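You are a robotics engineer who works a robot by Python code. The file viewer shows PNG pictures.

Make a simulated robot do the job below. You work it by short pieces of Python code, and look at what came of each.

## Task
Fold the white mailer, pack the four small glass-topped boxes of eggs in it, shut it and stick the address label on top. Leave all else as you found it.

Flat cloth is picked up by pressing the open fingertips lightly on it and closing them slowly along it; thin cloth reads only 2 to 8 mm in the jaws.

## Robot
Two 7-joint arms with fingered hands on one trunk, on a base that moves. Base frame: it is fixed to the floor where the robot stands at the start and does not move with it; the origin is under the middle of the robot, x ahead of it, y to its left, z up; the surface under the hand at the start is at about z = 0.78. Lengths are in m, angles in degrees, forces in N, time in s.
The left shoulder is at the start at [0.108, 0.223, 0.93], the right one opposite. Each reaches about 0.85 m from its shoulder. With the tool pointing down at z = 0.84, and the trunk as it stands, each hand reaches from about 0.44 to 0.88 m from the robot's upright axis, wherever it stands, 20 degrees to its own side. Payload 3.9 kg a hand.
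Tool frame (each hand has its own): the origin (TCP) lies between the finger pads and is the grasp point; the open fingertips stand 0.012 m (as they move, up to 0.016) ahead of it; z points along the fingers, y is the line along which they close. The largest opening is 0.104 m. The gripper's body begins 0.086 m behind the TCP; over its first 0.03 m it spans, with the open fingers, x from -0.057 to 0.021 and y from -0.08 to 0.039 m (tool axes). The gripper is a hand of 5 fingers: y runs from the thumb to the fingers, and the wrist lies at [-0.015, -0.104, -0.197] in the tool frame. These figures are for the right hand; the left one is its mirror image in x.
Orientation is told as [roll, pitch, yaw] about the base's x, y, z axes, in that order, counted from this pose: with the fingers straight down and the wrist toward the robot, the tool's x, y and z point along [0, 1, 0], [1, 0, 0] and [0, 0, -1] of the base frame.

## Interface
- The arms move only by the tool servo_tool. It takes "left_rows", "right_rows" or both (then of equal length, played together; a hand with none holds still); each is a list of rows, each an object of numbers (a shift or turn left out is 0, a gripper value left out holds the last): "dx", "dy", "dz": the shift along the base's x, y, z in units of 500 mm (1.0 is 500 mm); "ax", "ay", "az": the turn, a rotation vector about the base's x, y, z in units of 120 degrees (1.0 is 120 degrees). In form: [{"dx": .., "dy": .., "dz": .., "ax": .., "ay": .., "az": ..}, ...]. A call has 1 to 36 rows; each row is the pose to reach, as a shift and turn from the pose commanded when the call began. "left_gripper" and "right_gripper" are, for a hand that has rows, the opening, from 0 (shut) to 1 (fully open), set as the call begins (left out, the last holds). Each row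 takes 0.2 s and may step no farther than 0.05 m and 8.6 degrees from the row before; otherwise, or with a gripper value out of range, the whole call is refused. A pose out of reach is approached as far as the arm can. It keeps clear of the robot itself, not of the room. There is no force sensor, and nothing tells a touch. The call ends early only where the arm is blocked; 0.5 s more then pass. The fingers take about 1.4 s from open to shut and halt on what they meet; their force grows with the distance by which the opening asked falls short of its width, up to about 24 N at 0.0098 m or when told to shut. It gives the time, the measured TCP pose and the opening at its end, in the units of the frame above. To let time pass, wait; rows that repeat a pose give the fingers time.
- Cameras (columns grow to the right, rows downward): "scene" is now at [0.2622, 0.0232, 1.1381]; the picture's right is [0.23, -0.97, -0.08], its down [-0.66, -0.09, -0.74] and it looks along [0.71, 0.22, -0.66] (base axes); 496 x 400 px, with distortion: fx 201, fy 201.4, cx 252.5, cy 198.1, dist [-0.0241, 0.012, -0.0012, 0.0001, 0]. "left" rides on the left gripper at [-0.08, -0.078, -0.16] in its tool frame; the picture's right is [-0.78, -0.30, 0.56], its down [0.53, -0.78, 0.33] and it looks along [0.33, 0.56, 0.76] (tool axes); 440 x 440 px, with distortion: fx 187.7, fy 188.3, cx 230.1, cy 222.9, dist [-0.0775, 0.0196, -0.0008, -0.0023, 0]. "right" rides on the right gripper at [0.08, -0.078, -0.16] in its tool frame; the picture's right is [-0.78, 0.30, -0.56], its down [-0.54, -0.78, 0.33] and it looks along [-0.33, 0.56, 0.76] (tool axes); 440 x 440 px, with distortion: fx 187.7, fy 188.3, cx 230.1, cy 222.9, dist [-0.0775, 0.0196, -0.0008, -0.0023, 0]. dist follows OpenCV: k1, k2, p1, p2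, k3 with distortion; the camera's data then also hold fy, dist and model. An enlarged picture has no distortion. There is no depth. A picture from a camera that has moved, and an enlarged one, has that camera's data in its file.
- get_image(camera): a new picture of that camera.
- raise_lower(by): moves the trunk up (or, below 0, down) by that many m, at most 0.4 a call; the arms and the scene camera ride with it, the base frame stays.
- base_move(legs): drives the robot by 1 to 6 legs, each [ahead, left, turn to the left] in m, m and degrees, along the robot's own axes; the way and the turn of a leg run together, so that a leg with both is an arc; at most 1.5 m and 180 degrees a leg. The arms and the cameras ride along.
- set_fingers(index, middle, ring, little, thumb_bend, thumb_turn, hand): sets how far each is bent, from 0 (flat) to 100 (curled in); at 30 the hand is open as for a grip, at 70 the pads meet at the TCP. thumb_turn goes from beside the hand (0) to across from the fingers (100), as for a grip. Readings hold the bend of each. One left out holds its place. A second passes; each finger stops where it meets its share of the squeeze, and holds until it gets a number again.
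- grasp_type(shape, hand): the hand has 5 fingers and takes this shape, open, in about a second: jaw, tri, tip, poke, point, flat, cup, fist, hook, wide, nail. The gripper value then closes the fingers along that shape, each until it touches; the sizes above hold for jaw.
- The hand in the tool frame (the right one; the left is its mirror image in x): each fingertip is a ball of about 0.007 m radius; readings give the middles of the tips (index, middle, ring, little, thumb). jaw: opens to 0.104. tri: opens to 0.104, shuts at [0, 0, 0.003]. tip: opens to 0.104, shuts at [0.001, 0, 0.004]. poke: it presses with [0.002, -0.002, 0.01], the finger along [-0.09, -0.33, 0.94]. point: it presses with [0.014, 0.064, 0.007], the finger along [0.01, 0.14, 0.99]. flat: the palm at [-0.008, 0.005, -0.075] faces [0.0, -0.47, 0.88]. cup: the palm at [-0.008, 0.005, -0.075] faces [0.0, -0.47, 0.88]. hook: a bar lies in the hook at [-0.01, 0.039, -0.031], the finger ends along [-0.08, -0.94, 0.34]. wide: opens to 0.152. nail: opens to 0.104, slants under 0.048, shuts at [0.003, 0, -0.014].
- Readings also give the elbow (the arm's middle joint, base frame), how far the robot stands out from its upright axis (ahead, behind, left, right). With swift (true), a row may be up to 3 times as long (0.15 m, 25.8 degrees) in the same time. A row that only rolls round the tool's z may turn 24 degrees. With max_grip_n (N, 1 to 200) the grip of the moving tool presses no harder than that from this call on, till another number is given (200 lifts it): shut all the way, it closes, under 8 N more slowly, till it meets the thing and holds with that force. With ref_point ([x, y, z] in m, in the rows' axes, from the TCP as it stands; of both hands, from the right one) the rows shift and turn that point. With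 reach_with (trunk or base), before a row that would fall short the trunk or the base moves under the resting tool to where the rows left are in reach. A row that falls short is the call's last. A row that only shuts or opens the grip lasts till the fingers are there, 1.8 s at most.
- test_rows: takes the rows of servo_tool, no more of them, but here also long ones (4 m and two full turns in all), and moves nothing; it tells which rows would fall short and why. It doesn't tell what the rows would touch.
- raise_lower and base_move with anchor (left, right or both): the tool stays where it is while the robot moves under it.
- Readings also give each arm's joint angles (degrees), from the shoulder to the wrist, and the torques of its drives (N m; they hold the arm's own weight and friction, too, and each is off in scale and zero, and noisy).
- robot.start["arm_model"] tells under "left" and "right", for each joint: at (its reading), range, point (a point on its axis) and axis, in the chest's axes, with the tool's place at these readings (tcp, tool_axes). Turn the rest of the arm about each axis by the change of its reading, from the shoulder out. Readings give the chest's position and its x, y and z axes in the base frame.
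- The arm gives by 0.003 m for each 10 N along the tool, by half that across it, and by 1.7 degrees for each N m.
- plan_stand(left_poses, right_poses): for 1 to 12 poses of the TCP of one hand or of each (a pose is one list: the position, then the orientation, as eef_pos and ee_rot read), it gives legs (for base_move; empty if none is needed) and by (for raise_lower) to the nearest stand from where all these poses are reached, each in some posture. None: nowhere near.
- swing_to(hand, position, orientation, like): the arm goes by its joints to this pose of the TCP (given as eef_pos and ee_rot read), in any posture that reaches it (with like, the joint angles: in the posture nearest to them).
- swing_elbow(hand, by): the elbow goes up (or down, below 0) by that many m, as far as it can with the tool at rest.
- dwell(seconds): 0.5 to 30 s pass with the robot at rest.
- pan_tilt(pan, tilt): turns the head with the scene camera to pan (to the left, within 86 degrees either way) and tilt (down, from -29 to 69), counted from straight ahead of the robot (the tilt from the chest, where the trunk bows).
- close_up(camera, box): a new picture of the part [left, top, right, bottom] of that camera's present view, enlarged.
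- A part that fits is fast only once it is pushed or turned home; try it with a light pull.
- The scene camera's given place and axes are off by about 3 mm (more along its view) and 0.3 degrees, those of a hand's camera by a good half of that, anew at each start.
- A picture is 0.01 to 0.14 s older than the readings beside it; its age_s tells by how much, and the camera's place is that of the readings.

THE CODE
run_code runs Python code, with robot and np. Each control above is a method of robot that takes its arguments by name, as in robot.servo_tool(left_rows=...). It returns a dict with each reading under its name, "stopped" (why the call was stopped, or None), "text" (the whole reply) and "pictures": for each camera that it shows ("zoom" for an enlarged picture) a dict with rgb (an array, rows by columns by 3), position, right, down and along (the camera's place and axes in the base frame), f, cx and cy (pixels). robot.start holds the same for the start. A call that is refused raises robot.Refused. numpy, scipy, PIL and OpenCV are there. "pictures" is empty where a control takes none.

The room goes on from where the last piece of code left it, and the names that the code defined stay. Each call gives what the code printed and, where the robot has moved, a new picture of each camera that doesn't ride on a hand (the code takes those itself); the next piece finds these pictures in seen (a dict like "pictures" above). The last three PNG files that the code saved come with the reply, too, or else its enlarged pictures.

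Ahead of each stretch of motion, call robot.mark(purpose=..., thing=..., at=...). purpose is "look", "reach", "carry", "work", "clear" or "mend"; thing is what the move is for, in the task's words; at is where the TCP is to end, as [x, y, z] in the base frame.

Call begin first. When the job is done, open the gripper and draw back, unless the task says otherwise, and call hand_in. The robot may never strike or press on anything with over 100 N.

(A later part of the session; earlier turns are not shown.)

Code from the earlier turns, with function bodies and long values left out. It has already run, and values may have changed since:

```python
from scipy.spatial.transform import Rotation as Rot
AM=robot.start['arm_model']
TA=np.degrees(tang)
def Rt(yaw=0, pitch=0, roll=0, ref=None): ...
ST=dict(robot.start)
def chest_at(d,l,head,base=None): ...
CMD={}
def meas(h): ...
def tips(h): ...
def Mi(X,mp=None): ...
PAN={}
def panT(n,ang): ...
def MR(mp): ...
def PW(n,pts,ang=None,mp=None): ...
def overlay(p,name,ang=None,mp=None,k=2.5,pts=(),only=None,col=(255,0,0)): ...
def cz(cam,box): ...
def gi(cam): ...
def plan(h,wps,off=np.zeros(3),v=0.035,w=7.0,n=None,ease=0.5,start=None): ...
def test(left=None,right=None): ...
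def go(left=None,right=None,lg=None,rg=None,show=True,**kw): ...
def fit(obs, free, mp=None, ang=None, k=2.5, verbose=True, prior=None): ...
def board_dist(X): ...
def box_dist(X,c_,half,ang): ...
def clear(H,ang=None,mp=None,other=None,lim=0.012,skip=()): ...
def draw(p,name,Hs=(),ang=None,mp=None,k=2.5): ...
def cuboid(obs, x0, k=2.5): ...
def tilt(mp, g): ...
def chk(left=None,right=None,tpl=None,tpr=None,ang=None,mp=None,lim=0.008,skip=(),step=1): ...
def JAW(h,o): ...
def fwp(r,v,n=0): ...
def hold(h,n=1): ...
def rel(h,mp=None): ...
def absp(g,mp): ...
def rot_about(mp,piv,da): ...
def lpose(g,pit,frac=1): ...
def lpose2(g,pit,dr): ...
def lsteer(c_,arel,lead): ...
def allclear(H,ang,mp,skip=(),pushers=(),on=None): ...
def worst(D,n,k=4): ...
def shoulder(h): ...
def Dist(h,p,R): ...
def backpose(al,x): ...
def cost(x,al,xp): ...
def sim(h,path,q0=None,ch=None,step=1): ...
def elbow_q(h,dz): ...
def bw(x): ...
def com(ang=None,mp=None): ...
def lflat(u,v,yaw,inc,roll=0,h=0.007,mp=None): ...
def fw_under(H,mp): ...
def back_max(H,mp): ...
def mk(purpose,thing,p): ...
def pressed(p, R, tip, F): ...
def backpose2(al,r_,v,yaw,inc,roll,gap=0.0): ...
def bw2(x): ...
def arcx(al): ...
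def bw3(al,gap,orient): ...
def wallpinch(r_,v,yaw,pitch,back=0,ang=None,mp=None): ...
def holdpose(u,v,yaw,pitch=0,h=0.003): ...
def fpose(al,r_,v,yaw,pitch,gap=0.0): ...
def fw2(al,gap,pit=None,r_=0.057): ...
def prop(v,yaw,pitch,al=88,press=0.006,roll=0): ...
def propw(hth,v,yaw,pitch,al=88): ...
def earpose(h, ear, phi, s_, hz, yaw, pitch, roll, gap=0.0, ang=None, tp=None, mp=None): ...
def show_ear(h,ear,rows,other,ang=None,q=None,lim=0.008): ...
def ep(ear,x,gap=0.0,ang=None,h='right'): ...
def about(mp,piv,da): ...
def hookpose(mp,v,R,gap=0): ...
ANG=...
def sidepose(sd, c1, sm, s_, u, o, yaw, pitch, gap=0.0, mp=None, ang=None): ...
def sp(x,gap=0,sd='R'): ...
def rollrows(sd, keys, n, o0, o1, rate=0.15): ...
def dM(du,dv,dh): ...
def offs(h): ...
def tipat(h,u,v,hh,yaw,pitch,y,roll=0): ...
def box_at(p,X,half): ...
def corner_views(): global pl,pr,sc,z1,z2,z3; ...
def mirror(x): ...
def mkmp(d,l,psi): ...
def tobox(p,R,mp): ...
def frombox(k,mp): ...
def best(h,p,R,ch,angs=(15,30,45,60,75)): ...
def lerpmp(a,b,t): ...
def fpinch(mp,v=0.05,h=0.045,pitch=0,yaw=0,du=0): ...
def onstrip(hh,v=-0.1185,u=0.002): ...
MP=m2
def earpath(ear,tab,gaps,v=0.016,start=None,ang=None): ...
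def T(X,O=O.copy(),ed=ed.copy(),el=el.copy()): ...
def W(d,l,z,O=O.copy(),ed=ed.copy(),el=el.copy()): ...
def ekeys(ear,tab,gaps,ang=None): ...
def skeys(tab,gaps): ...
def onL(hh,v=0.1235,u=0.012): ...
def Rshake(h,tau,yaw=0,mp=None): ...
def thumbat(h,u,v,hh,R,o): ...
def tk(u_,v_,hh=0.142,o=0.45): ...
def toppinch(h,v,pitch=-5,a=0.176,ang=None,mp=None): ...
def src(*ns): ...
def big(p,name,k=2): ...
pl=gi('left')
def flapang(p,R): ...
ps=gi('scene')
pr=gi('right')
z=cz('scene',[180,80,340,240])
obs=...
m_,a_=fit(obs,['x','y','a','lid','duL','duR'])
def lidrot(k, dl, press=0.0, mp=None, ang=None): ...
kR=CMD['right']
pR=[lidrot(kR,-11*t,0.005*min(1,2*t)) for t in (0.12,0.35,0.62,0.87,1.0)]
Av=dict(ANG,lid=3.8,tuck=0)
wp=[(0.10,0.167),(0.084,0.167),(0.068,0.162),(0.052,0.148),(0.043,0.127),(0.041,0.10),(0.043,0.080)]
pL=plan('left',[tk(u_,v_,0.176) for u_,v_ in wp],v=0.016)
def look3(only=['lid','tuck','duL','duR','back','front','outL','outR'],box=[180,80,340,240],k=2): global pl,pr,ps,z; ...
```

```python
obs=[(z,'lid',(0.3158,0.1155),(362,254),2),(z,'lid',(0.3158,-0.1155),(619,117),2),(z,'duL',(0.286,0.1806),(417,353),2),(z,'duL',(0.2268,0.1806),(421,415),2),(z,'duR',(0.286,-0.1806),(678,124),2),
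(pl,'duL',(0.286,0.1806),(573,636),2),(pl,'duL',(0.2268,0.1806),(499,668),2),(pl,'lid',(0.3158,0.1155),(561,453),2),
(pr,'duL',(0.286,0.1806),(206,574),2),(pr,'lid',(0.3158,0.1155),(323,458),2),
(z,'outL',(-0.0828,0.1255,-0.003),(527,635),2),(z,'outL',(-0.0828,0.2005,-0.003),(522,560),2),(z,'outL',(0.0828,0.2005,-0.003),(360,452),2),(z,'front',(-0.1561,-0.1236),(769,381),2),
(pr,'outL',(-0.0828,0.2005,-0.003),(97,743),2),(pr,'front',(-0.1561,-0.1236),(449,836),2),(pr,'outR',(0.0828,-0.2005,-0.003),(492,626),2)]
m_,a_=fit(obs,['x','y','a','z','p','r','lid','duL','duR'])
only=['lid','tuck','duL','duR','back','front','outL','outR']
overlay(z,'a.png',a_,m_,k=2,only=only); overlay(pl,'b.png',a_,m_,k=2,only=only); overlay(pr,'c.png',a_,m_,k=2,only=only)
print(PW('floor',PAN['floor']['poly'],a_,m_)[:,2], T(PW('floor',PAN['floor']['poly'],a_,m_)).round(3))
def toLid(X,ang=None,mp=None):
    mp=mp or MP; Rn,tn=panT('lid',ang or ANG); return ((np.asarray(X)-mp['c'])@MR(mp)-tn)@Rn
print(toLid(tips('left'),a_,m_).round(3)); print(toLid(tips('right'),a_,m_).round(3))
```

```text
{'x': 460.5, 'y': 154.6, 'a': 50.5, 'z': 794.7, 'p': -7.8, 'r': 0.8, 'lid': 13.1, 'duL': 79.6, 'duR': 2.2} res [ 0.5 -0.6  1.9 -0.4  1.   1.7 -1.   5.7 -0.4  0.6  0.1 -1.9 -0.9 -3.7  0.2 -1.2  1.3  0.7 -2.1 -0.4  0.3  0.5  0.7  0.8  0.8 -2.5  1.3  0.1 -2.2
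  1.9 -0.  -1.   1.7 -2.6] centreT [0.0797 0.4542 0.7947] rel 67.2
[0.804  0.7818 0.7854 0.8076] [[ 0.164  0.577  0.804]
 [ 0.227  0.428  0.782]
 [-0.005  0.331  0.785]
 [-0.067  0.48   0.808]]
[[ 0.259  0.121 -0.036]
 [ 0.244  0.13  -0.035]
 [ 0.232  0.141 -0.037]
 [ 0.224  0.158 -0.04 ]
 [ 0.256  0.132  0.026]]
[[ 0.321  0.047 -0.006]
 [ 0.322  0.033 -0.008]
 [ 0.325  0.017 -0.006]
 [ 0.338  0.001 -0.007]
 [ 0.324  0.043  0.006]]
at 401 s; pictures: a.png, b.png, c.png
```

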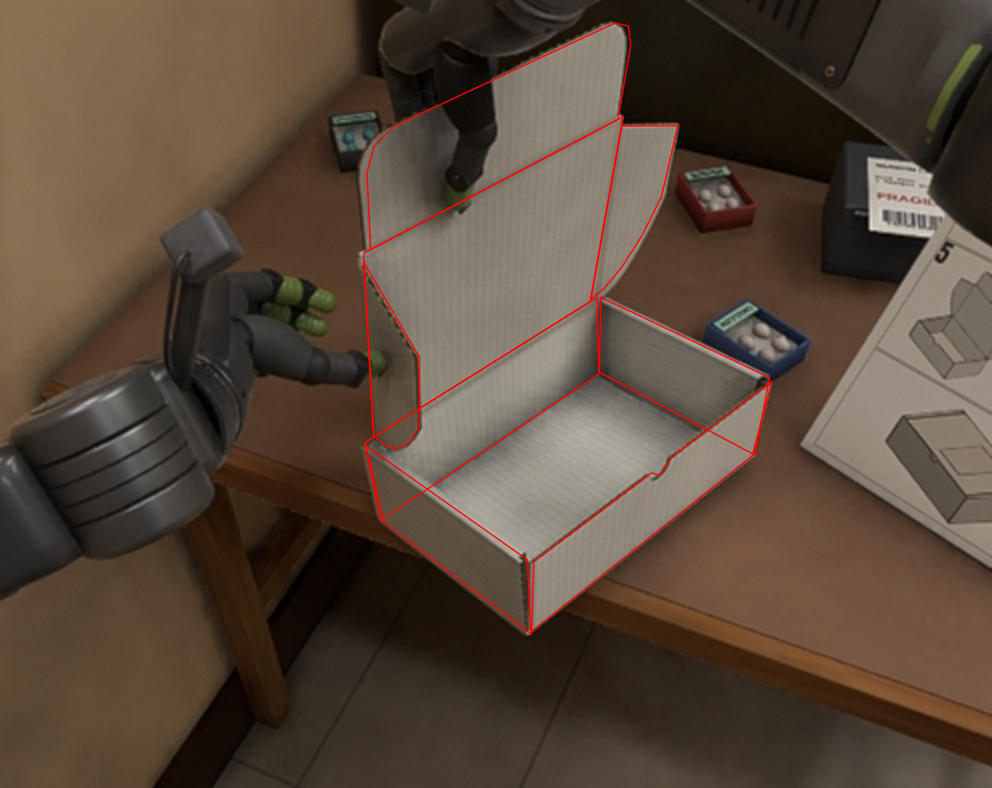

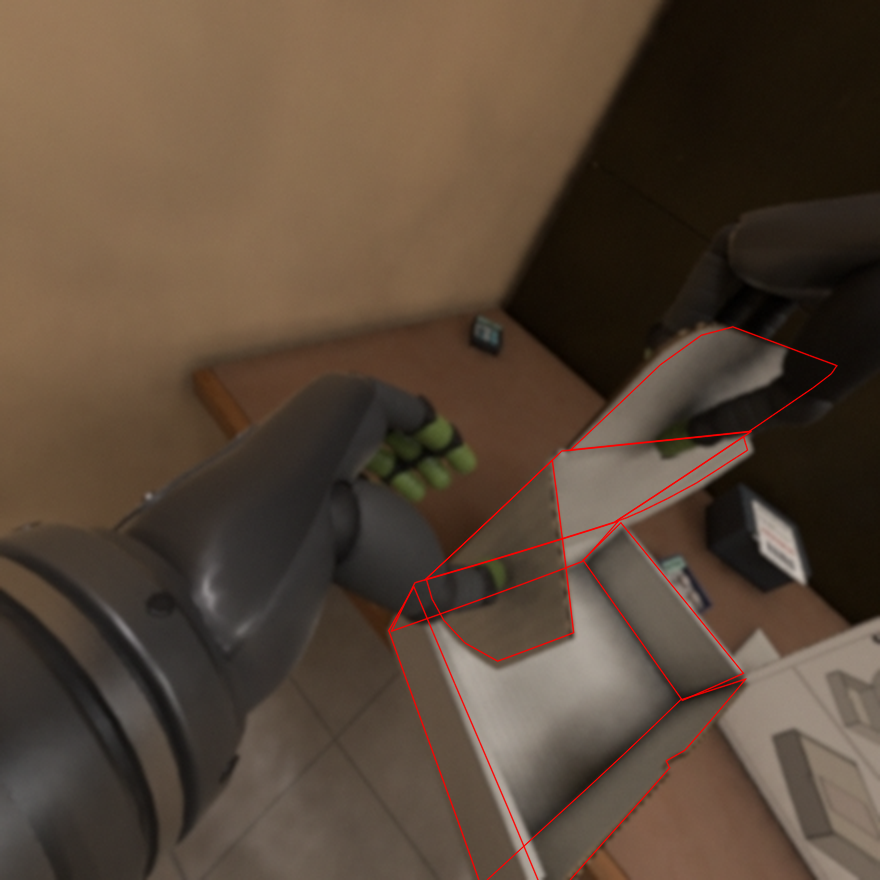

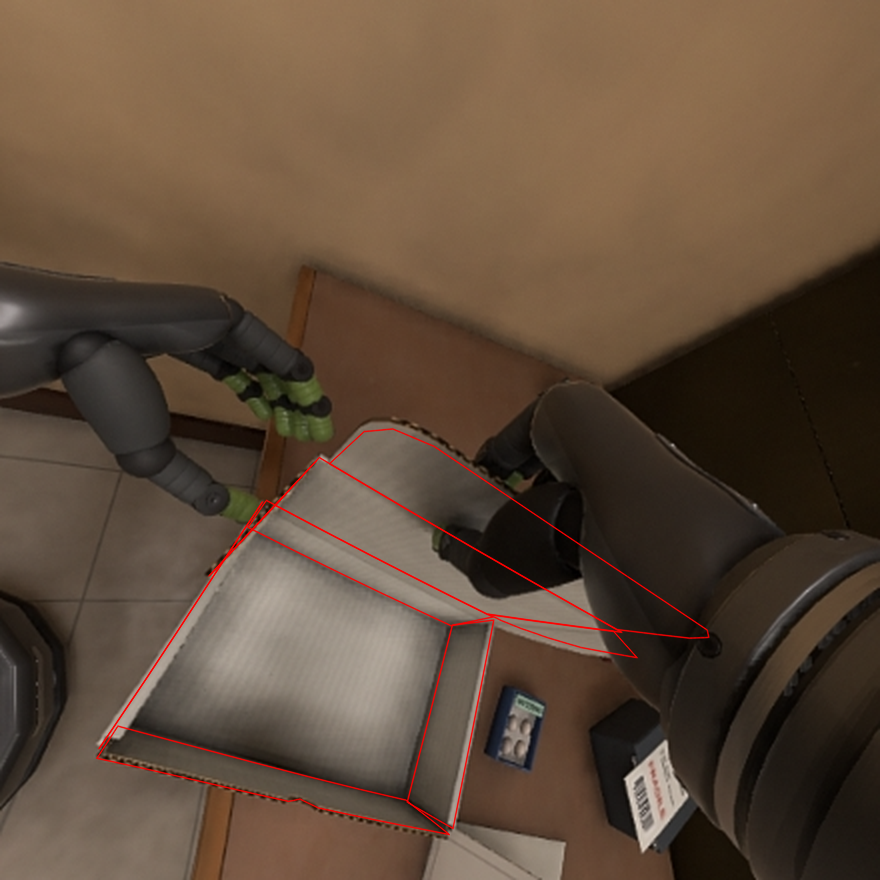

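```python
Rn_,tn_=panT('lid',a_); RL=MR(m_)@Rn_
t0=toLid(tips('left'),a_,m_)[4]; kL=CMD['left']
wps=[(kL[0]+RL@np.array([0,v_-t0[1],w_-t0[2]]),kL[1]) for v_,w_ in [(0.118,0.036),(0.102,0.038),(0.085,0.033)]]
pL=plan('left',wps,v=0.013); print(len(pL))
mk('work','left dust flap of the mailer',pL[-1][0])
r=go(pL,None)
print(toLid(tips('left'),a_,m_).round(3))
MPold=dict(MP); MP.update(m_); ANG.update(a_); ANG['duL']=135
look3()
```

```text
5
left T [0.0398 0.3456 0.9595] err mm [-3.3  0.6 -3.6] deg [-0.6  0.4 -0.4] w 0.0479 elb [-0.41  0.17  1.  ] q [ 46  38 -56 108   3 -61 132]
right T [0.0771 0.3522 1.0264] err mm [-3.5 -1.9 -1.3] deg [-1.2  0.4  0.1] w 0.0002 elb [-0.12  0.7   1.2 ] q [ 96  -4 -87  40  95 -60  -8]
t 402.6 
[[ 0.26   0.071 -0.024]
 [ 0.245  0.08  -0.023]
 [ 0.233  0.091 -0.025]
 [ 0.225  0.108 -0.029]
 [ 0.259  0.083  0.039]]
at 403 s; pictures: scene, a.png, b.png, c.png
```

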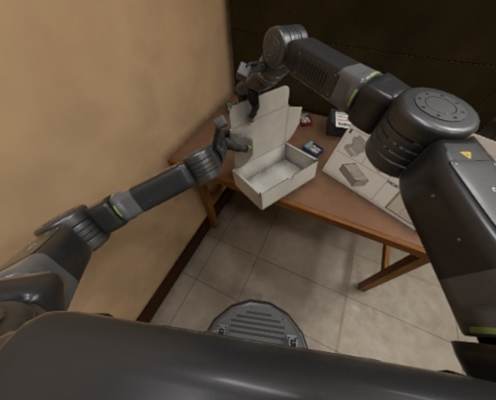

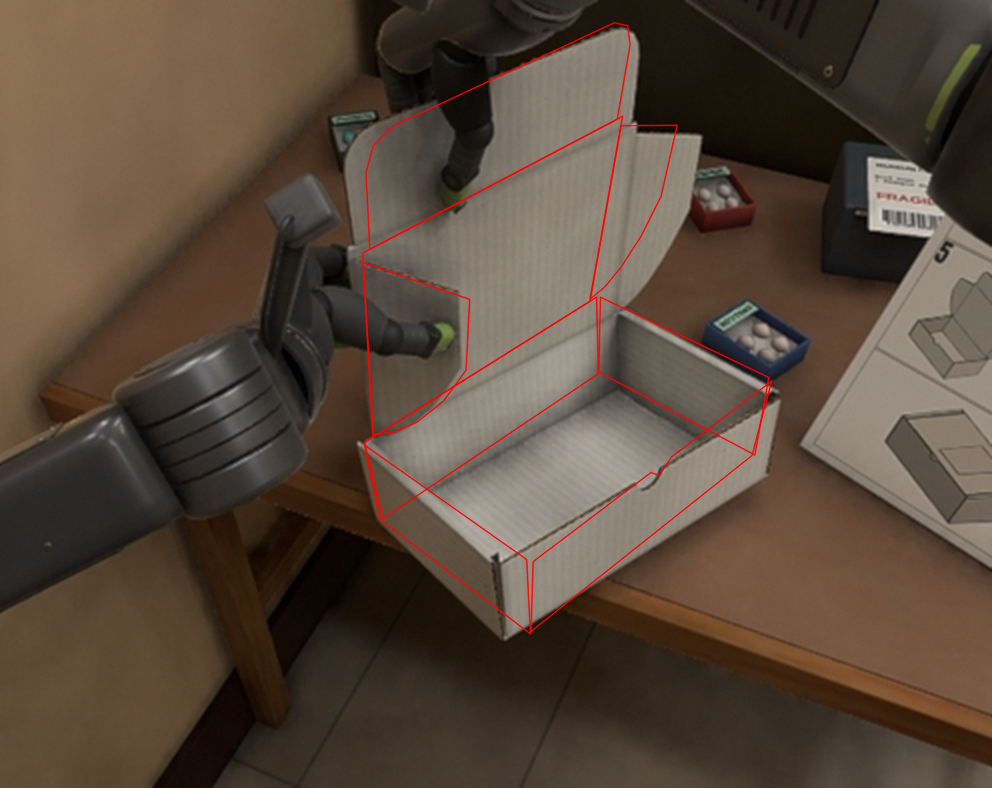

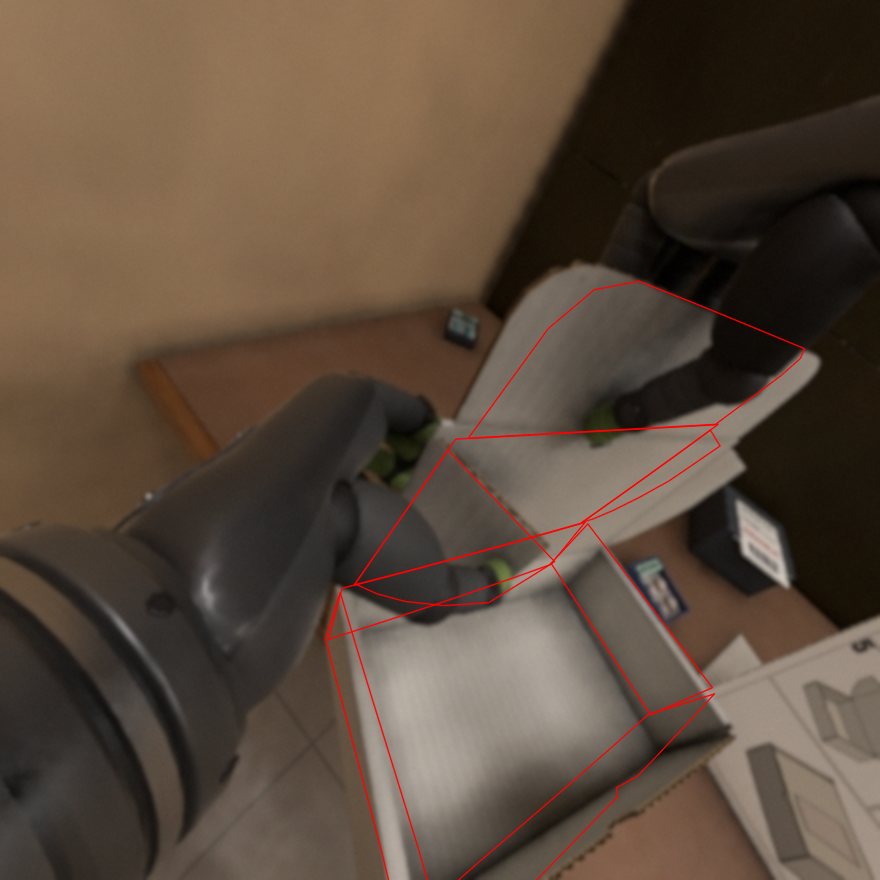

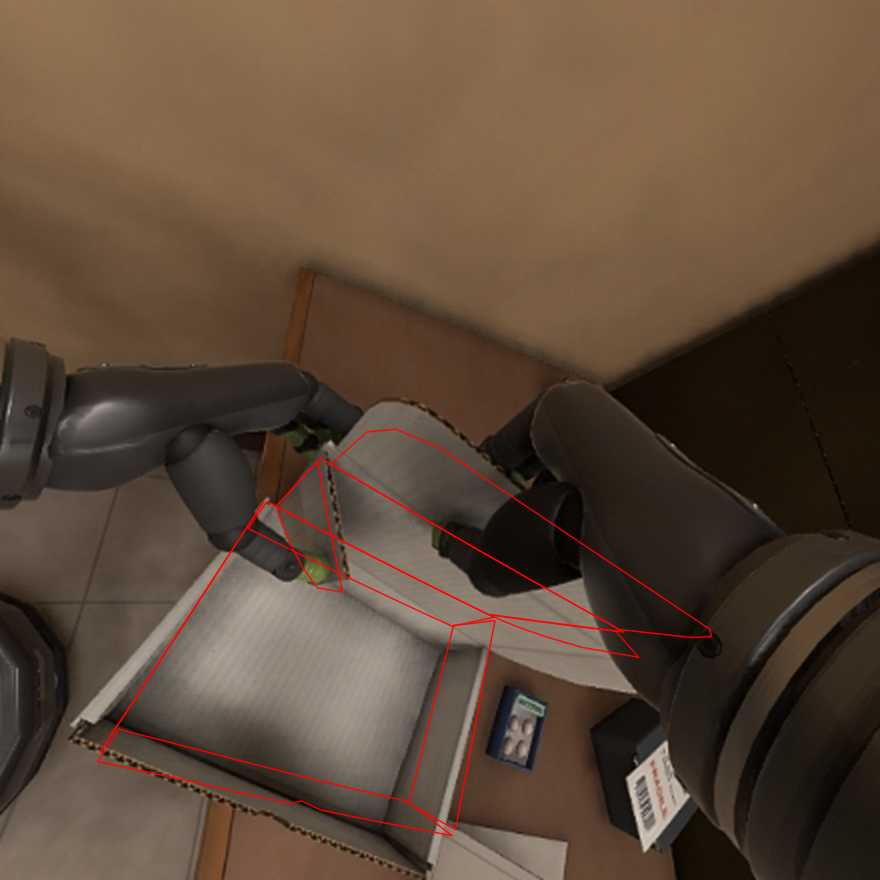

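```python
obs=[(z,'lid',(0.3158,0.1155),(351,249),2),(z,'lid',(0.3158,-0.1155),(633,124),2),(z,'duL',(0.286,0.1806),(459,295),2),(z,'duR',(0.286,-0.1806),(702,135),2),
(pl,'duL',(0.286,0.1806),(549,547),2),(pl,'lid',(0.3158,0.1155),(448,423),2),(pl,'duR',(0.286,-0.1806),(746,467),2),
(pr,'duL',(0.286,0.1806),(348,578),2),(pr,'lid',(0.3158,0.1155),(330,443),2),
(z,'outL',(-0.0828,0.1255,-0.003),(503,640),2),(z,'outL',(-0.0828,0.2005,-0.003),(492,561),2),(z,'outL',(0.0828,0.2005,-0.003),(357,442),2),(z,'front',(-0.1561,-0.1236),(779,397),2),(z,'front',(-0.0815,-0.1236,-0.003),(768,473),2),
(pr,'outL',(-0.0828,0.2005,-0.003),(72,722),2),(pr,'front',(-0.1561,-0.1236),(430,874),2),(pr,'outR',(0.0828,-0.2005,-0.003),(487,646),2)]
m_,a_=fit(obs,['x','y','a','z','p','r','lid','duL','duR'])
print(toLid(tips('left'),a_,m_).round(3)); print(toLid(meas('left')[0],a_,m_).round(4)); print(toLid(tips('right'),a_,m_).round(3))
Rn_,tn_=panT('lid',a_); RL=MR(m_)@Rn_; print((RL.T@meas('left')[1]).round(2)); print(ST['left_bend'])
```

```text
{'x': 448.0, 'y': 152.5, 'a': 43.8, 'z': 799.7, 'p': -10.6, 'r': -0.1, 'lid': 14.7, 'duL': 139.9, 'duR': 2.8} res [ 0.8 -0.6  3.5 -0.2  0.7 -0.7  0.8  0.4 -1.9 -0.4 -1.9 -0.6 -1.6  0.2 -0.5 -0.2 -0.4  0.1  0.1 -0.5  0.8 -0.2  0.2 -0.4  0.8 -0.6 -0.6  1.2 -0.6
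  1.  -0.1 -0.6  2.9 -1.2] centreT [0.0683 0.4598 0.7997] rel 60.5
[[ 0.261  0.074 -0.021]
 [ 0.246  0.083 -0.02 ]
 [ 0.234  0.094 -0.02 ]
 [ 0.227  0.112 -0.022]
 [ 0.259  0.078  0.043]]
[0.2587 0.0808 0.0103]
[[ 0.322  0.049 -0.007]
 [ 0.322  0.035 -0.008]
 [ 0.324  0.018 -0.007]
 [ 0.338  0.003 -0.009]
 [ 0.323  0.043  0.005]]
[[-0.87 -0.03 -0.5 ]
 [ 0.5   0.   -0.87]
 [ 0.03 -1.    0.02]]
[52.0, 51.0, 52.0, 52.0, 52.0, 100.0]
at 403 s; pictures: none, as the robot has not moved
```

```python
MP.update(m_); ANG.update(a_); kL=CMD['left']
pL=[(kL[0]+RL@np.array([0,0,-0.005*t]),kL[1]) for t in (0.2,0.5,0.8,1,1,1,1,1)]
mk('work','left dust flap of the mailer',pL[-1][0])
r=go(pL,None,lg=0.0,max_grip_n=16)
print(toLid(tips('left')).round(3),ST['left_bend']); ANG['duL']=166
look3()
```

```text
left T [0.0416 0.3395 0.9592] err mm [-3.5  2.5 -4. ] deg [-0.8  0.5 -0.3] w 0.0041 elb [-0.41  0.17  1.  ] q [ 46  38 -56 108   4 -60 131]
right T [0.0759 0.3531 1.0249] err mm [-5.  -2.4 -2.8] deg [-1.1  0.5  0. ] w 0.0002 elb [-0.11  0.71  1.2 ] q [ 96  -3 -87  40  95 -60  -8]
t 405.7 
[[ 0.262  0.075  0.002]
 [ 0.247  0.084  0.001]
 [ 0.235  0.096 -0.001]
 [ 0.228  0.114  0.003]
 [ 0.258  0.081  0.021]] [71.0, 71.0, 70.0, 72.0, 62.0, 100.0]
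at 406 s; pictures: scene, a.png, b.png, c.png
```

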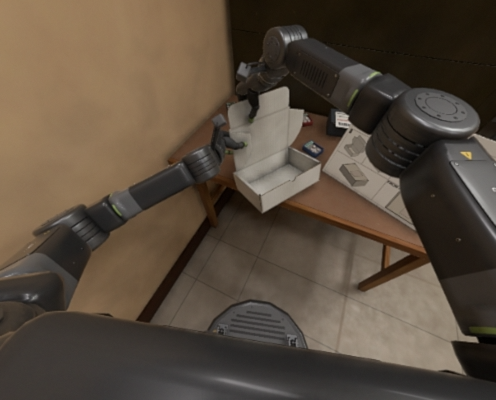

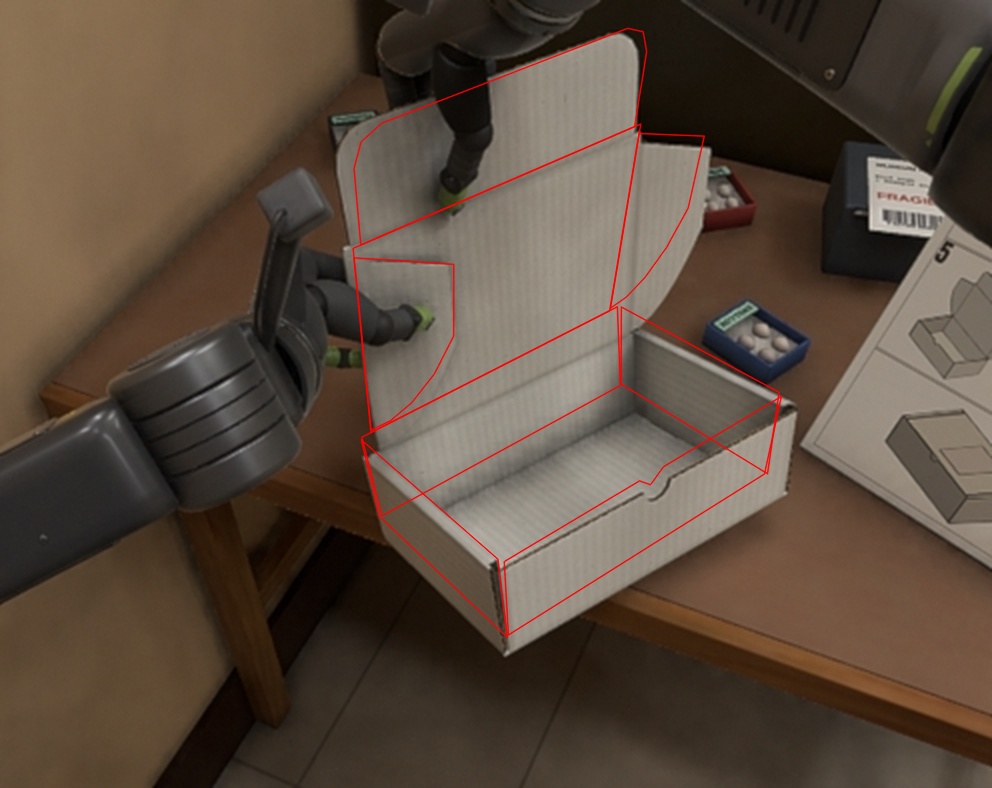

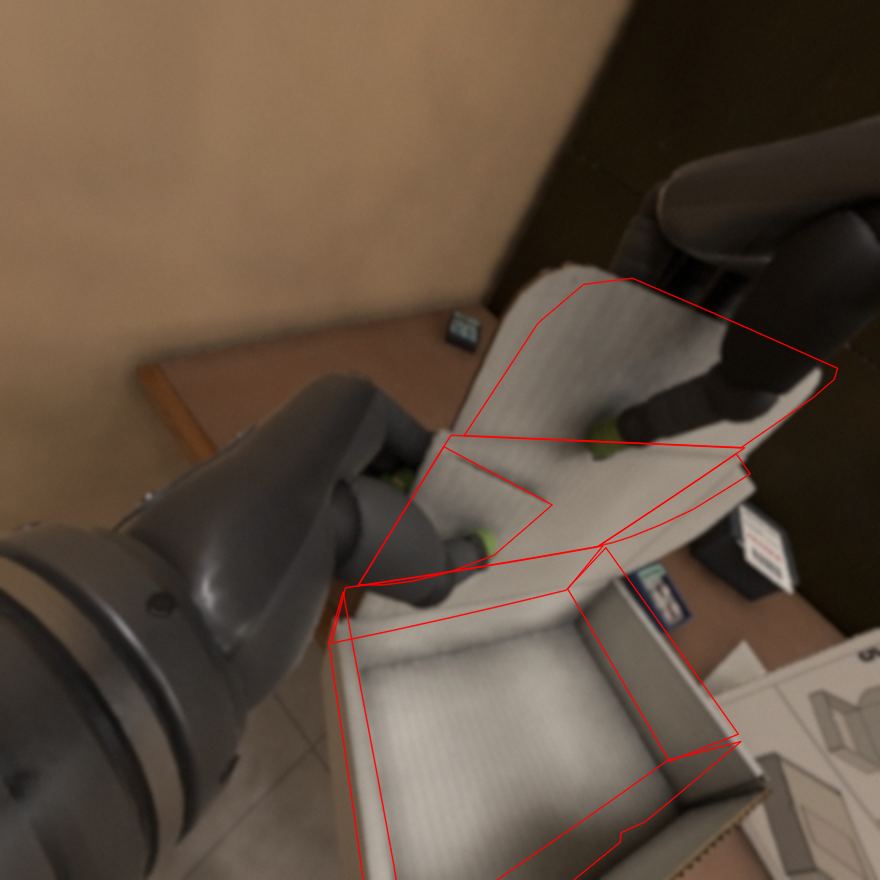

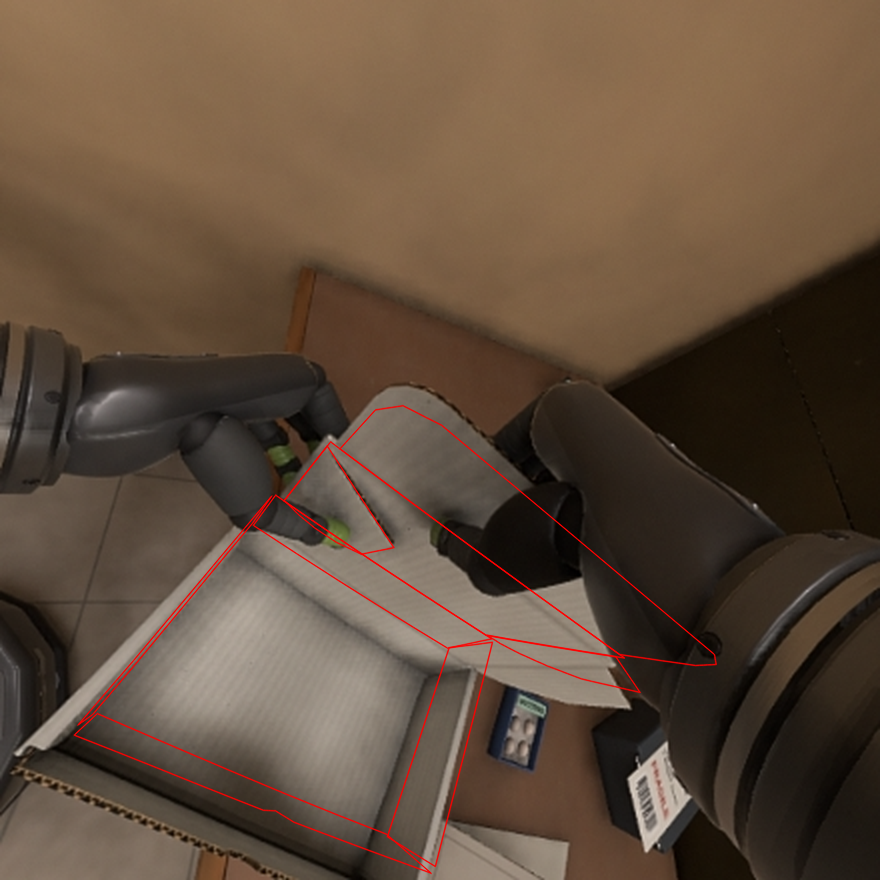

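```python
obs=[(z,'lid',(0.3158,0.1155),(345,248),2),(z,'duR',(0.286,-0.1806),(711,149),2),
(pl,'lid',(0.3158,0.1155),(441,431),2),(pl,'duR',(0.286,-0.1806),(756,490),2),
(pr,'duL',(0.286,0.1806),(393,548),2),(pr,'lid',(0.3158,0.1155),(331,437),2),(pr,'duR',(0.286,-0.1806),(630,708),2),
(z,'outL',(-0.0828,0.1255,-0.003),(505,658),2),(z,'outL',(-0.0828,0.2005,-0.003),(491,569),2),(z,'outL',(0.0828,0.2005,-0.003),(362,456),2),(z,'front',(-0.1561,-0.1236),(796,409),2),(z,'front',(-0.0815,-0.1236,-0.003),(786,493),2),
(pr,'outL',(-0.0828,0.2005,-0.003),(14,748),2),(pr,'outR',(0.0828,-0.2005,-0.003),(477,670),2),(pl,'front',(-0.1561,-0.1236),(771,793),2)]
m_,a_=fit(obs,['x','y','a','z','p','r','lid','duL','duR'])
print(toLid(tips('left'),a_,m_).round(3)); print(toLid(tips('right'),a_,m_).round(3))
print(T(PW('floor',PAN['floor']['poly'],a_,m_)).round(3)); print('com',T(com(a_,m_)[0]),com(a_,m_)[1])
overlay(z,'a.png',a_,m_,k=2,only=only); overlay(pr,'c.png',a_,m_,k=2,only=only)
```

```text
{'x': 423.7, 'y': 142.0, 'a': 41.1, 'z': 806.0, 'p': -15.3, 'r': 0.4, 'lid': 12.8, 'duL': 168.8, 'duR': 1.4} res [ 1.2  0.4  1.   0.3  0.3 -0.2 -0.5 -0.5 -1.5 -1.4 -0.3 -0.8  0.3 -0.1 -0.4 -1.3 -0.5  0.   0.9 -0.   1.1  0.9  0.9  1.8 -0.4  0.1  1.3 -0.9  0.3
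 -1.4] centreT [0.0481 0.4769 0.806 ] rel 57.8
[[ 0.264  0.073 -0.003]
 [ 0.249  0.081 -0.005]
 [ 0.237  0.094 -0.008]
 [ 0.23   0.111 -0.004]
 [ 0.258  0.077  0.015]]
[[ 0.322  0.048 -0.005]
 [ 0.324  0.034 -0.006]
 [ 0.326  0.017 -0.006]
 [ 0.338  0.003 -0.007]
 [ 0.324  0.043  0.007]]
[[ 0.112  0.61   0.827]
 [ 0.196  0.477  0.784]
 [-0.016  0.343  0.785]
 [-0.1    0.476  0.828]]
com [0.0714 0.4445 0.8728] 0.21485937
at 406 s; pictures: a.png, c.png
```

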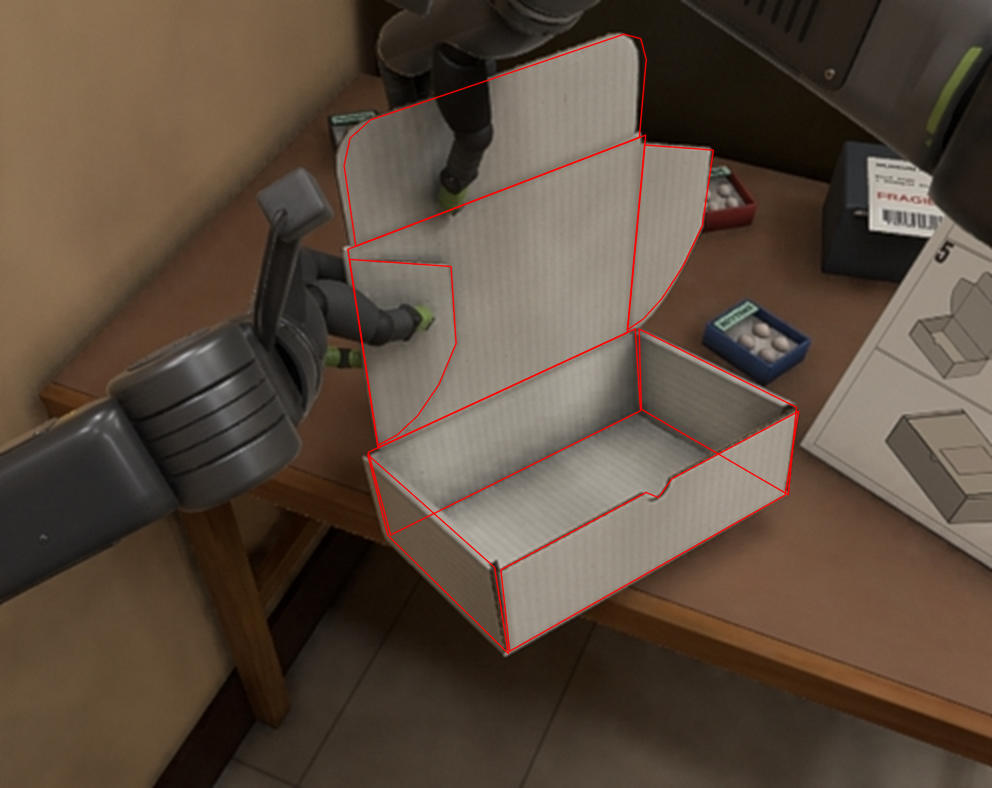

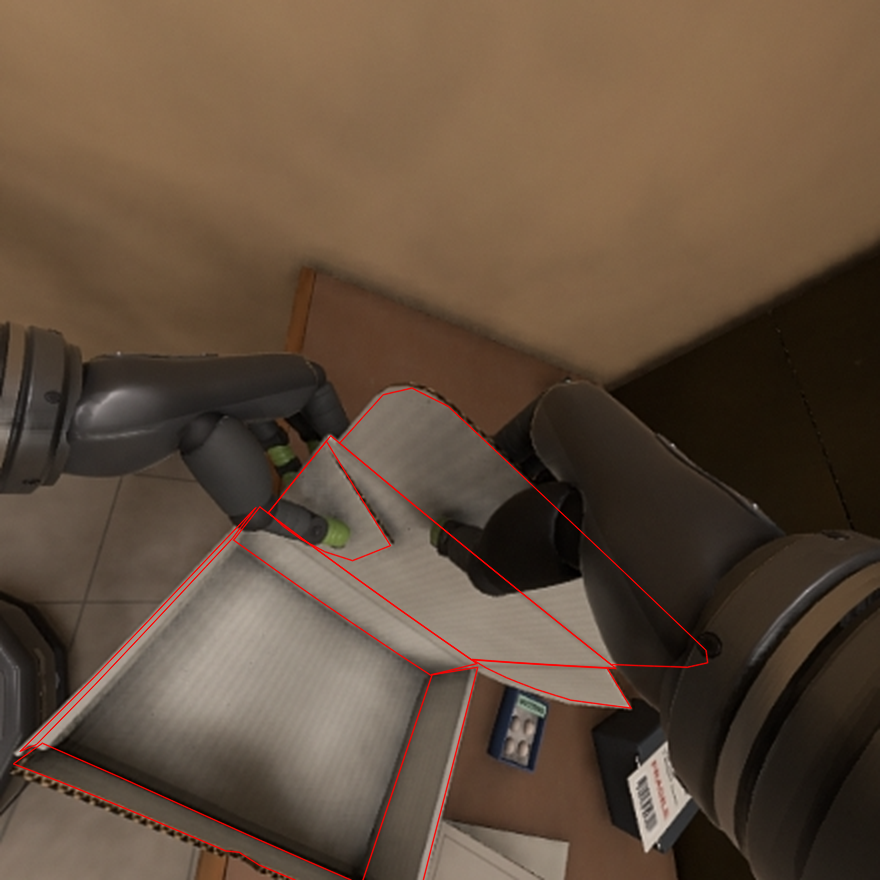

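```python
MP.update(m_); ANG.update(a_)
for h in('left','right'): print(h,np.array(AM[h]['range']).round(0).tolist())
print(ST['robot x, y, heading'],T(np.r_[ST['robot x, y, heading'][:2],0]),ST['chest position'],ST['chest axes'],ST['stands out'],ST['trunk travel left (down, up)'])
Af=dict(ANG,lid=13,tuck=0,duL=97,duR=0)
def lidpt(a,v,w,ang,mp): return PW('lid',[(0.1565+a,v,w)],ang,mp)[0]
def Rlid(ang,mp): return MR(mp)@panT('lid',ang)[0]
def Rshk(h,tau,ang,mp,yaw=0):
    sv=1 if h=='left' else -1; t_=np.radians(tau)
    z_=np.array([-np.sin(t_),-sv*np.cos(t_),0]); y_=np.array([0,0,-1.]); x_=np.cross(y_,z_)
    return Rlid(ang,mp)@Rot.from_euler('x',yaw,degrees=True).as_matrix()@np.c_[x_,y_,z_]
def thk(h,v,w,ang,mp,a=0.10,tau=30,o=0.45,yaw=0):
    R=Rshk(h,tau,ang,mp,yaw); return lidpt(a,v,w,ang,mp)-R@JAW(h,o)[4],R
for (bd,bl,bh) in [(-0.36,0.60,17),(-0.33,0.58,17),(-0.33,0.60,5),(-0.30,0.62,25),(-0.28,0.60,17)]:
    c_=chest_at(bd,bl,TA+bh)
    for (d_,l_,ps_) in [(0.09,0.34,12),(0.09,0.34,0),(0.10,0.32,22)]:
        mp=mkmp(d_,l_,ps_); o=[]
        for tau in(30,45):
          for v_,w_ in[(-0.168,-0.02),(-0.08,0.036)]:
            k=thk('right',v_,w_,Af,mp,tau=tau); o.append(list(best('right',*k,c_,angs=(30,50,70,90)).keys()))
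        k=toppinch('left',-0.04,-10,a=0.172,ang=Af,mp=mp); k=(k[0],Rt(-6,-10,0,ref=mp['a']))
        b=best('left',*k,c_,angs=(15,30,45,60,75))
        print((bd,bl,bh),(d_,l_,ps_),'R',o,'L',{a:round(float(T(v[3][3])[1]),2) for a,v in b.items()})
```

```text
left [[-66.0, 170.0], [-23.0, 147.0], [-147.0, 147.0], [2.0, 144.0], [-164.0, 164.0], [-115.0, 115.0], [-172.0, 172.0]]
right [[-66.0, 170.0], [-23.0, 147.0], [-147.0, 147.0], [2.0, 144.0], [-164.0, 164.0], [-115.0, 115.0], [-172.0, 172.0]]
[-0.1405, 0.1551, 0.3] [-0.4959  0.6272  0.    ] [-0.1596, 0.156, 1.1824] [[0.9993, 0.0027, -0.0363], [-0.0028, 1.0, -0.0013], [0.0363, 0.0014, 0.9993]] [0.695, 0.369, 0.489, 0.279] [-0.297, 0.095]
(-0.36, 0.6, 17) (0.09, 0.34, 12) R [[30, 50, 70, 90], [30, 50, 70, 90], [30, 50, 70, 90], [30, 50, 70, 90]] L {15: 0.3, 30: 0.26, 45: 0.21, 60: 0.17, 75: 0.15}
(-0.36, 0.6, 17) (0.09, 0.34, 0) R [[30, 50, 70, 90], [30, 50, 70, 90], [30, 50, 70, 90], [30, 50, 70, 90]] L {15: 0.3, 30: 0.25, 45: 0.2, 60: 0.16, 75: 0.14}
(-0.36, 0.6, 17) (0.1, 0.32, 22) R [[30, 50, 70, 90], [30, 50, 70, 90], [30, 50, 70, 90], [30, 50, 70, 90]] L {15: 0.31, 30: 0.26, 45: 0.21, 60: 0.17, 75: 0.15}
(-0.33, 0.58, 17) (0.09, 0.34, 12) R [[30, 50, 70, 90], [30, 50, 70, 90], [30, 50, 70, 90], [30, 50, 70, 90]] L {15: 0.3, 30: 0.24, 45: 0.19, 60: 0.15, 75: 0.13}
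(-0.33, 0.58, 17) (0.09, 0.34, 0) R [[30, 50, 70, 90], [30, 50, 70, 90], [30, 50, 70, 90], [30, 50, 70, 90]] L {15: 0.27, 30: 0.23, 45: 0.18, 60: 0.14, 75: 0.12}
(-0.33, 0.58, 17) (0.1, 0.32, 22) R [[30, 50, 70, 90], [30, 50, 70, 90], [30, 50, 70, 90], [30, 50, 70, 90]] L {15: 0.28, 30: 0.24, 45: 0.19, 60: 0.15, 75: 0.13}
(-0.33, 0.6, 5) (0.09, 0.34, 12) R [[30, 50, 70, 90], [30, 50, 70, 90], [30, 50, 70, 90], [30, 50, 70, 90]] L {15: 0.3, 30: 0.24, 45: 0.19, 60: 0.14, 75: 0.12}
(-0.33, 0.6, 5) (0.09, 0.34, 0) R [[30, 50, 70, 90], [30, 50, 70, 90], [30, 50, 70, 90], [30, 50, 70, 90]] L {15: 0.29, 30: 0.23, 45: 0.18, 60: 0.13, 75: 0.11}
(-0.33, 0.6, 5) (0.1, 0.32, 22) R [[30, 50, 70, 90], [30, 50, 70, 90], [30, 50, 70, 90], [30, 50, 70, 90]] L {15: 0.28, 30: 0.24, 45: 0.19, 60: 0.14, 75: 0.12}
(-0.3, 0.62, 25) (0.09, 0.34, 12) R [[30, 50, 70, 90], [30, 50, 70, 90], [30, 50, 70, 90], [30, 50, 70, 90]] L {15: 0.29, 30: 0.26, 45: 0.21, 60: 0.17, 75: 0.15}
(-0.3, 0.62, 25) (0.09, 0.34, 0) R [[30, 50, 70, 90], [30, 50, 70, 90], [30, 50, 70, 90], [30, 50, 70, 90]] L {15: 0.29, 30: 0.25, 45: 0.2, 60: 0.17, 75: 0.14}
(-0.3, 0.62, 25) (0.1, 0.32, 22) R [[30, 50, 70, 90], [30, 50, 70, 90], [30, 50, 70, 90], [30, 50, 70, 90]] L {15: 0.28, 30: 0.26, 45: 0.21, 60: 0.18, 75: 0.15}
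(-0.28, 0.6, 17) (0.09, 0.34, 12) R [[30, 50, 70, 90], [30, 50, 70, 90], [30, 50, 70, 90], [30, 50, 70, 90]] L {15: 0.3, 30: 0.24, 45: 0.19, 60: 0.14, 75: 0.12}
(-0.28, 0.6, 17) (0.09, 0.34, 0) R [[30, 50, 70, 90], [30, 50, 70, 90], [30, 50, 70, 90], [30, 50, 70, 90]] L {15: 0.29, 30: 0.23, 45: 0.18, 60: 0.14, 75: 0.11}
(-0.28, 0.6, 17) (0.1, 0.32, 22) R [[30, 50, 70, 90], [30, 50, 70, 90], [30, 50, 70, 90], [30, 50, 70, 90]] L {15: 0.3, 30: 0.24, 45: 0.19, 60: 0.15, 75: 0.12}
at 406 s; pictures: none, as the robot has not moved
```

```python
RL=Rlid(ANG,MP); kL=CMD['left']
wps=[(kL[0]+RL@np.array([0,dv,dw]),kL[1]) for dv,dw in [(0.022,0.005),(0.048,0.006),(0.085,0.003),(0.125,0.0)]]
pL=hold('left',3)+plan('left',wps,v=0.02); print(len(pL))
mk('clear','left dust flap of the mailer',pL[-1][0])
r=go(pL,None,lg=0.45,max_grip_n=200)
ANG['duL']=97
look3()
```

```text
11
left T [-0.0627  0.272   0.9593] err mm [-1.9  2.9 -4.7] deg [-0.7  0.3 -0.4] w 0.0468 elb [-0.52  0.11  1.04] q [ 35  61 -51 124   5 -54 138]
right T [0.0763 0.3515 1.0268] err mm [-4.1 -1.  -0.9] deg [-1.2  0.4  0. ] w 0.0002 elb [-0.12  0.7   1.2 ] q [ 96  -3 -87  40  95 -60  -8]
t 410.6
at 411 s; pictures: scene, a.png, b.png, c.png
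```

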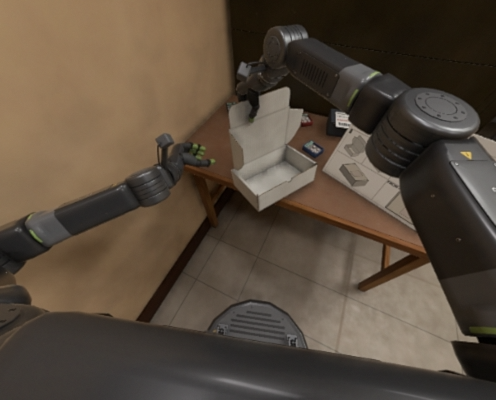

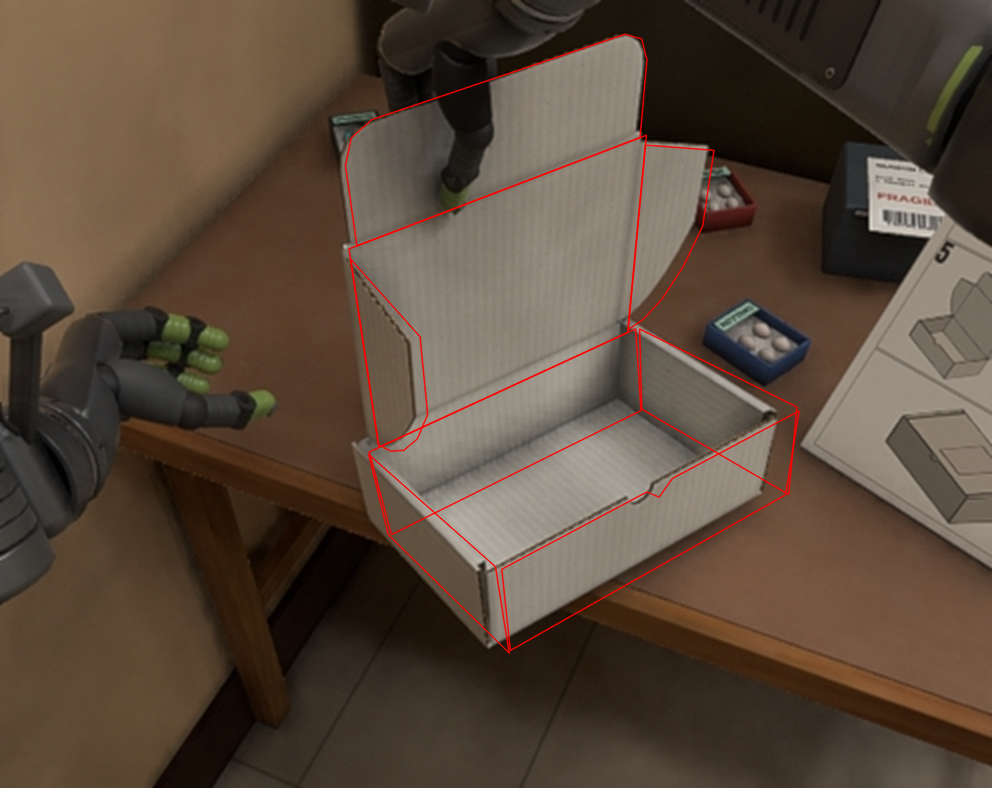

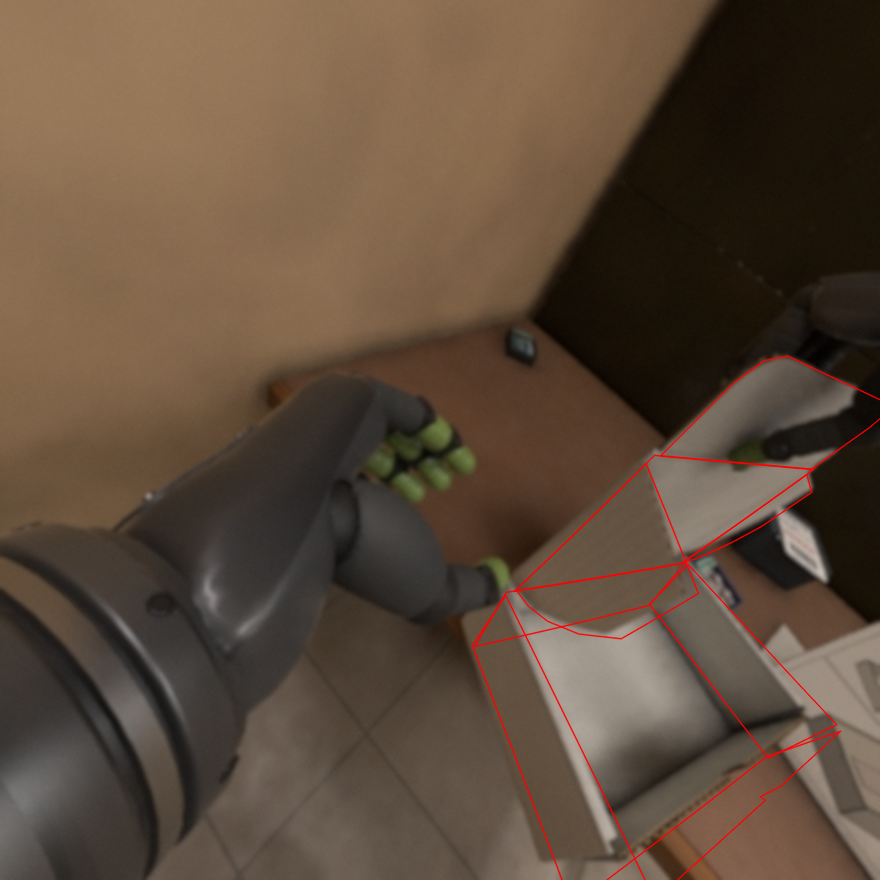

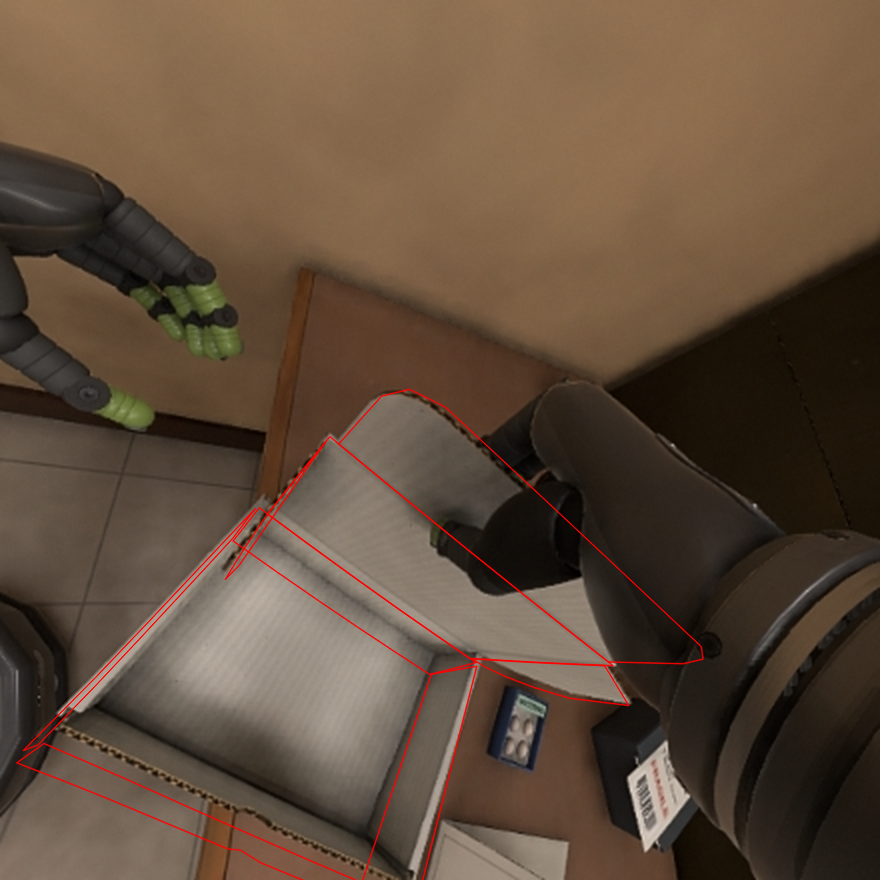

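```python
obs=[(z,'lid',(0.3158,0.1155),(346,246),2),(z,'duR',(0.286,-0.1806),(708,146),2),(z,'duL',(0.286,0.1806),(410,343),2),(z,'duL',(0.2268,0.1806),(416,414),2),
(pl,'lid',(0.3158,0.1155),(657,452),2),(pl,'duL',(0.286,0.1806),(692,596),2),(pl,'duL',(0.2268,0.1806),(612,632),2),
(pr,'duL',(0.286,0.1806),(224,573),2),(pr,'lid',(0.3158,0.1155),(331,437),2),(pr,'duR',(0.286,-0.1806),(627,702),2),
(z,'outL',(-0.0828,0.1255,-0.003),(487,648),2),(z,'outL',(-0.0828,0.2005,-0.003),(477,568),2),(z,'outL',(0.0828,0.2005,-0.003),(352,443),2),(z,'front',(-0.1561,-0.1236),(776,418),2),(z,'front',(-0.0815,-0.1236,-0.003),(761,492),2),
(pr,'outL',(-0.0828,0.2005,-0.003),(58,712),2),(pr,'outR',(0.0828,-0.2005,-0.003),(479,654),2),(pl,'front',(-0.1561,-0.1236),(806,716),2)]
m_,a_=fit(obs,['x','y','a','z','p','r','lid','duL','duR'])
print(toLid(tips('right'),a_,m_).round(3)); print(T(PW('floor',PAN['floor']['poly'],a_,m_)).round(3))
MP.update(m_); ANG.update(a_)
RL=Rlid(ANG,MP); pm,Rm_=meas('right'); print(toLid(pm),(RL.T@Rm_).round(3))
```

```text
{'x': 438.5, 'y': 157.7, 'a': 41.6, 'z': 797.9, 'p': -9.3, 'r': 0.9, 'lid': 13.3, 'duL': 94.2, 'duR': 1.0} res [ 1.9 -0.2  1.   0.5  2.6  0.2  0.3  0.4  2.8  1.5 -1.5  0.7 -2.3 -0.7  3.4 -5.6 -2.3  0.1  1.2 -0.7 -0.  -0.1  1.4  1.1 -0.3 -0.9  1.2 -0.5  0.1
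  1.6 -2.9  0.2  2.6 -2.3  0.2 -0.7] centreT [0.0578 0.4576 0.7979] rel 58.4
[[ 0.32   0.05  -0.011]
 [ 0.322  0.034 -0.011]
 [ 0.325  0.017 -0.011]
 [ 0.338  0.002 -0.014]
 [ 0.323  0.043  0.002]]
[[ 0.122  0.592  0.809]
 [ 0.207  0.455  0.783]
 [-0.007  0.323  0.787]
 [-0.091  0.46   0.813]]
[ 0.3245  0.0438 -0.0065] [[-0.001 -0.057 -0.998]
 [ 0.989  0.15  -0.01 ]
 [ 0.15  -0.987  0.056]]
at 411 s; pictures: none, as the robot has not moved
```

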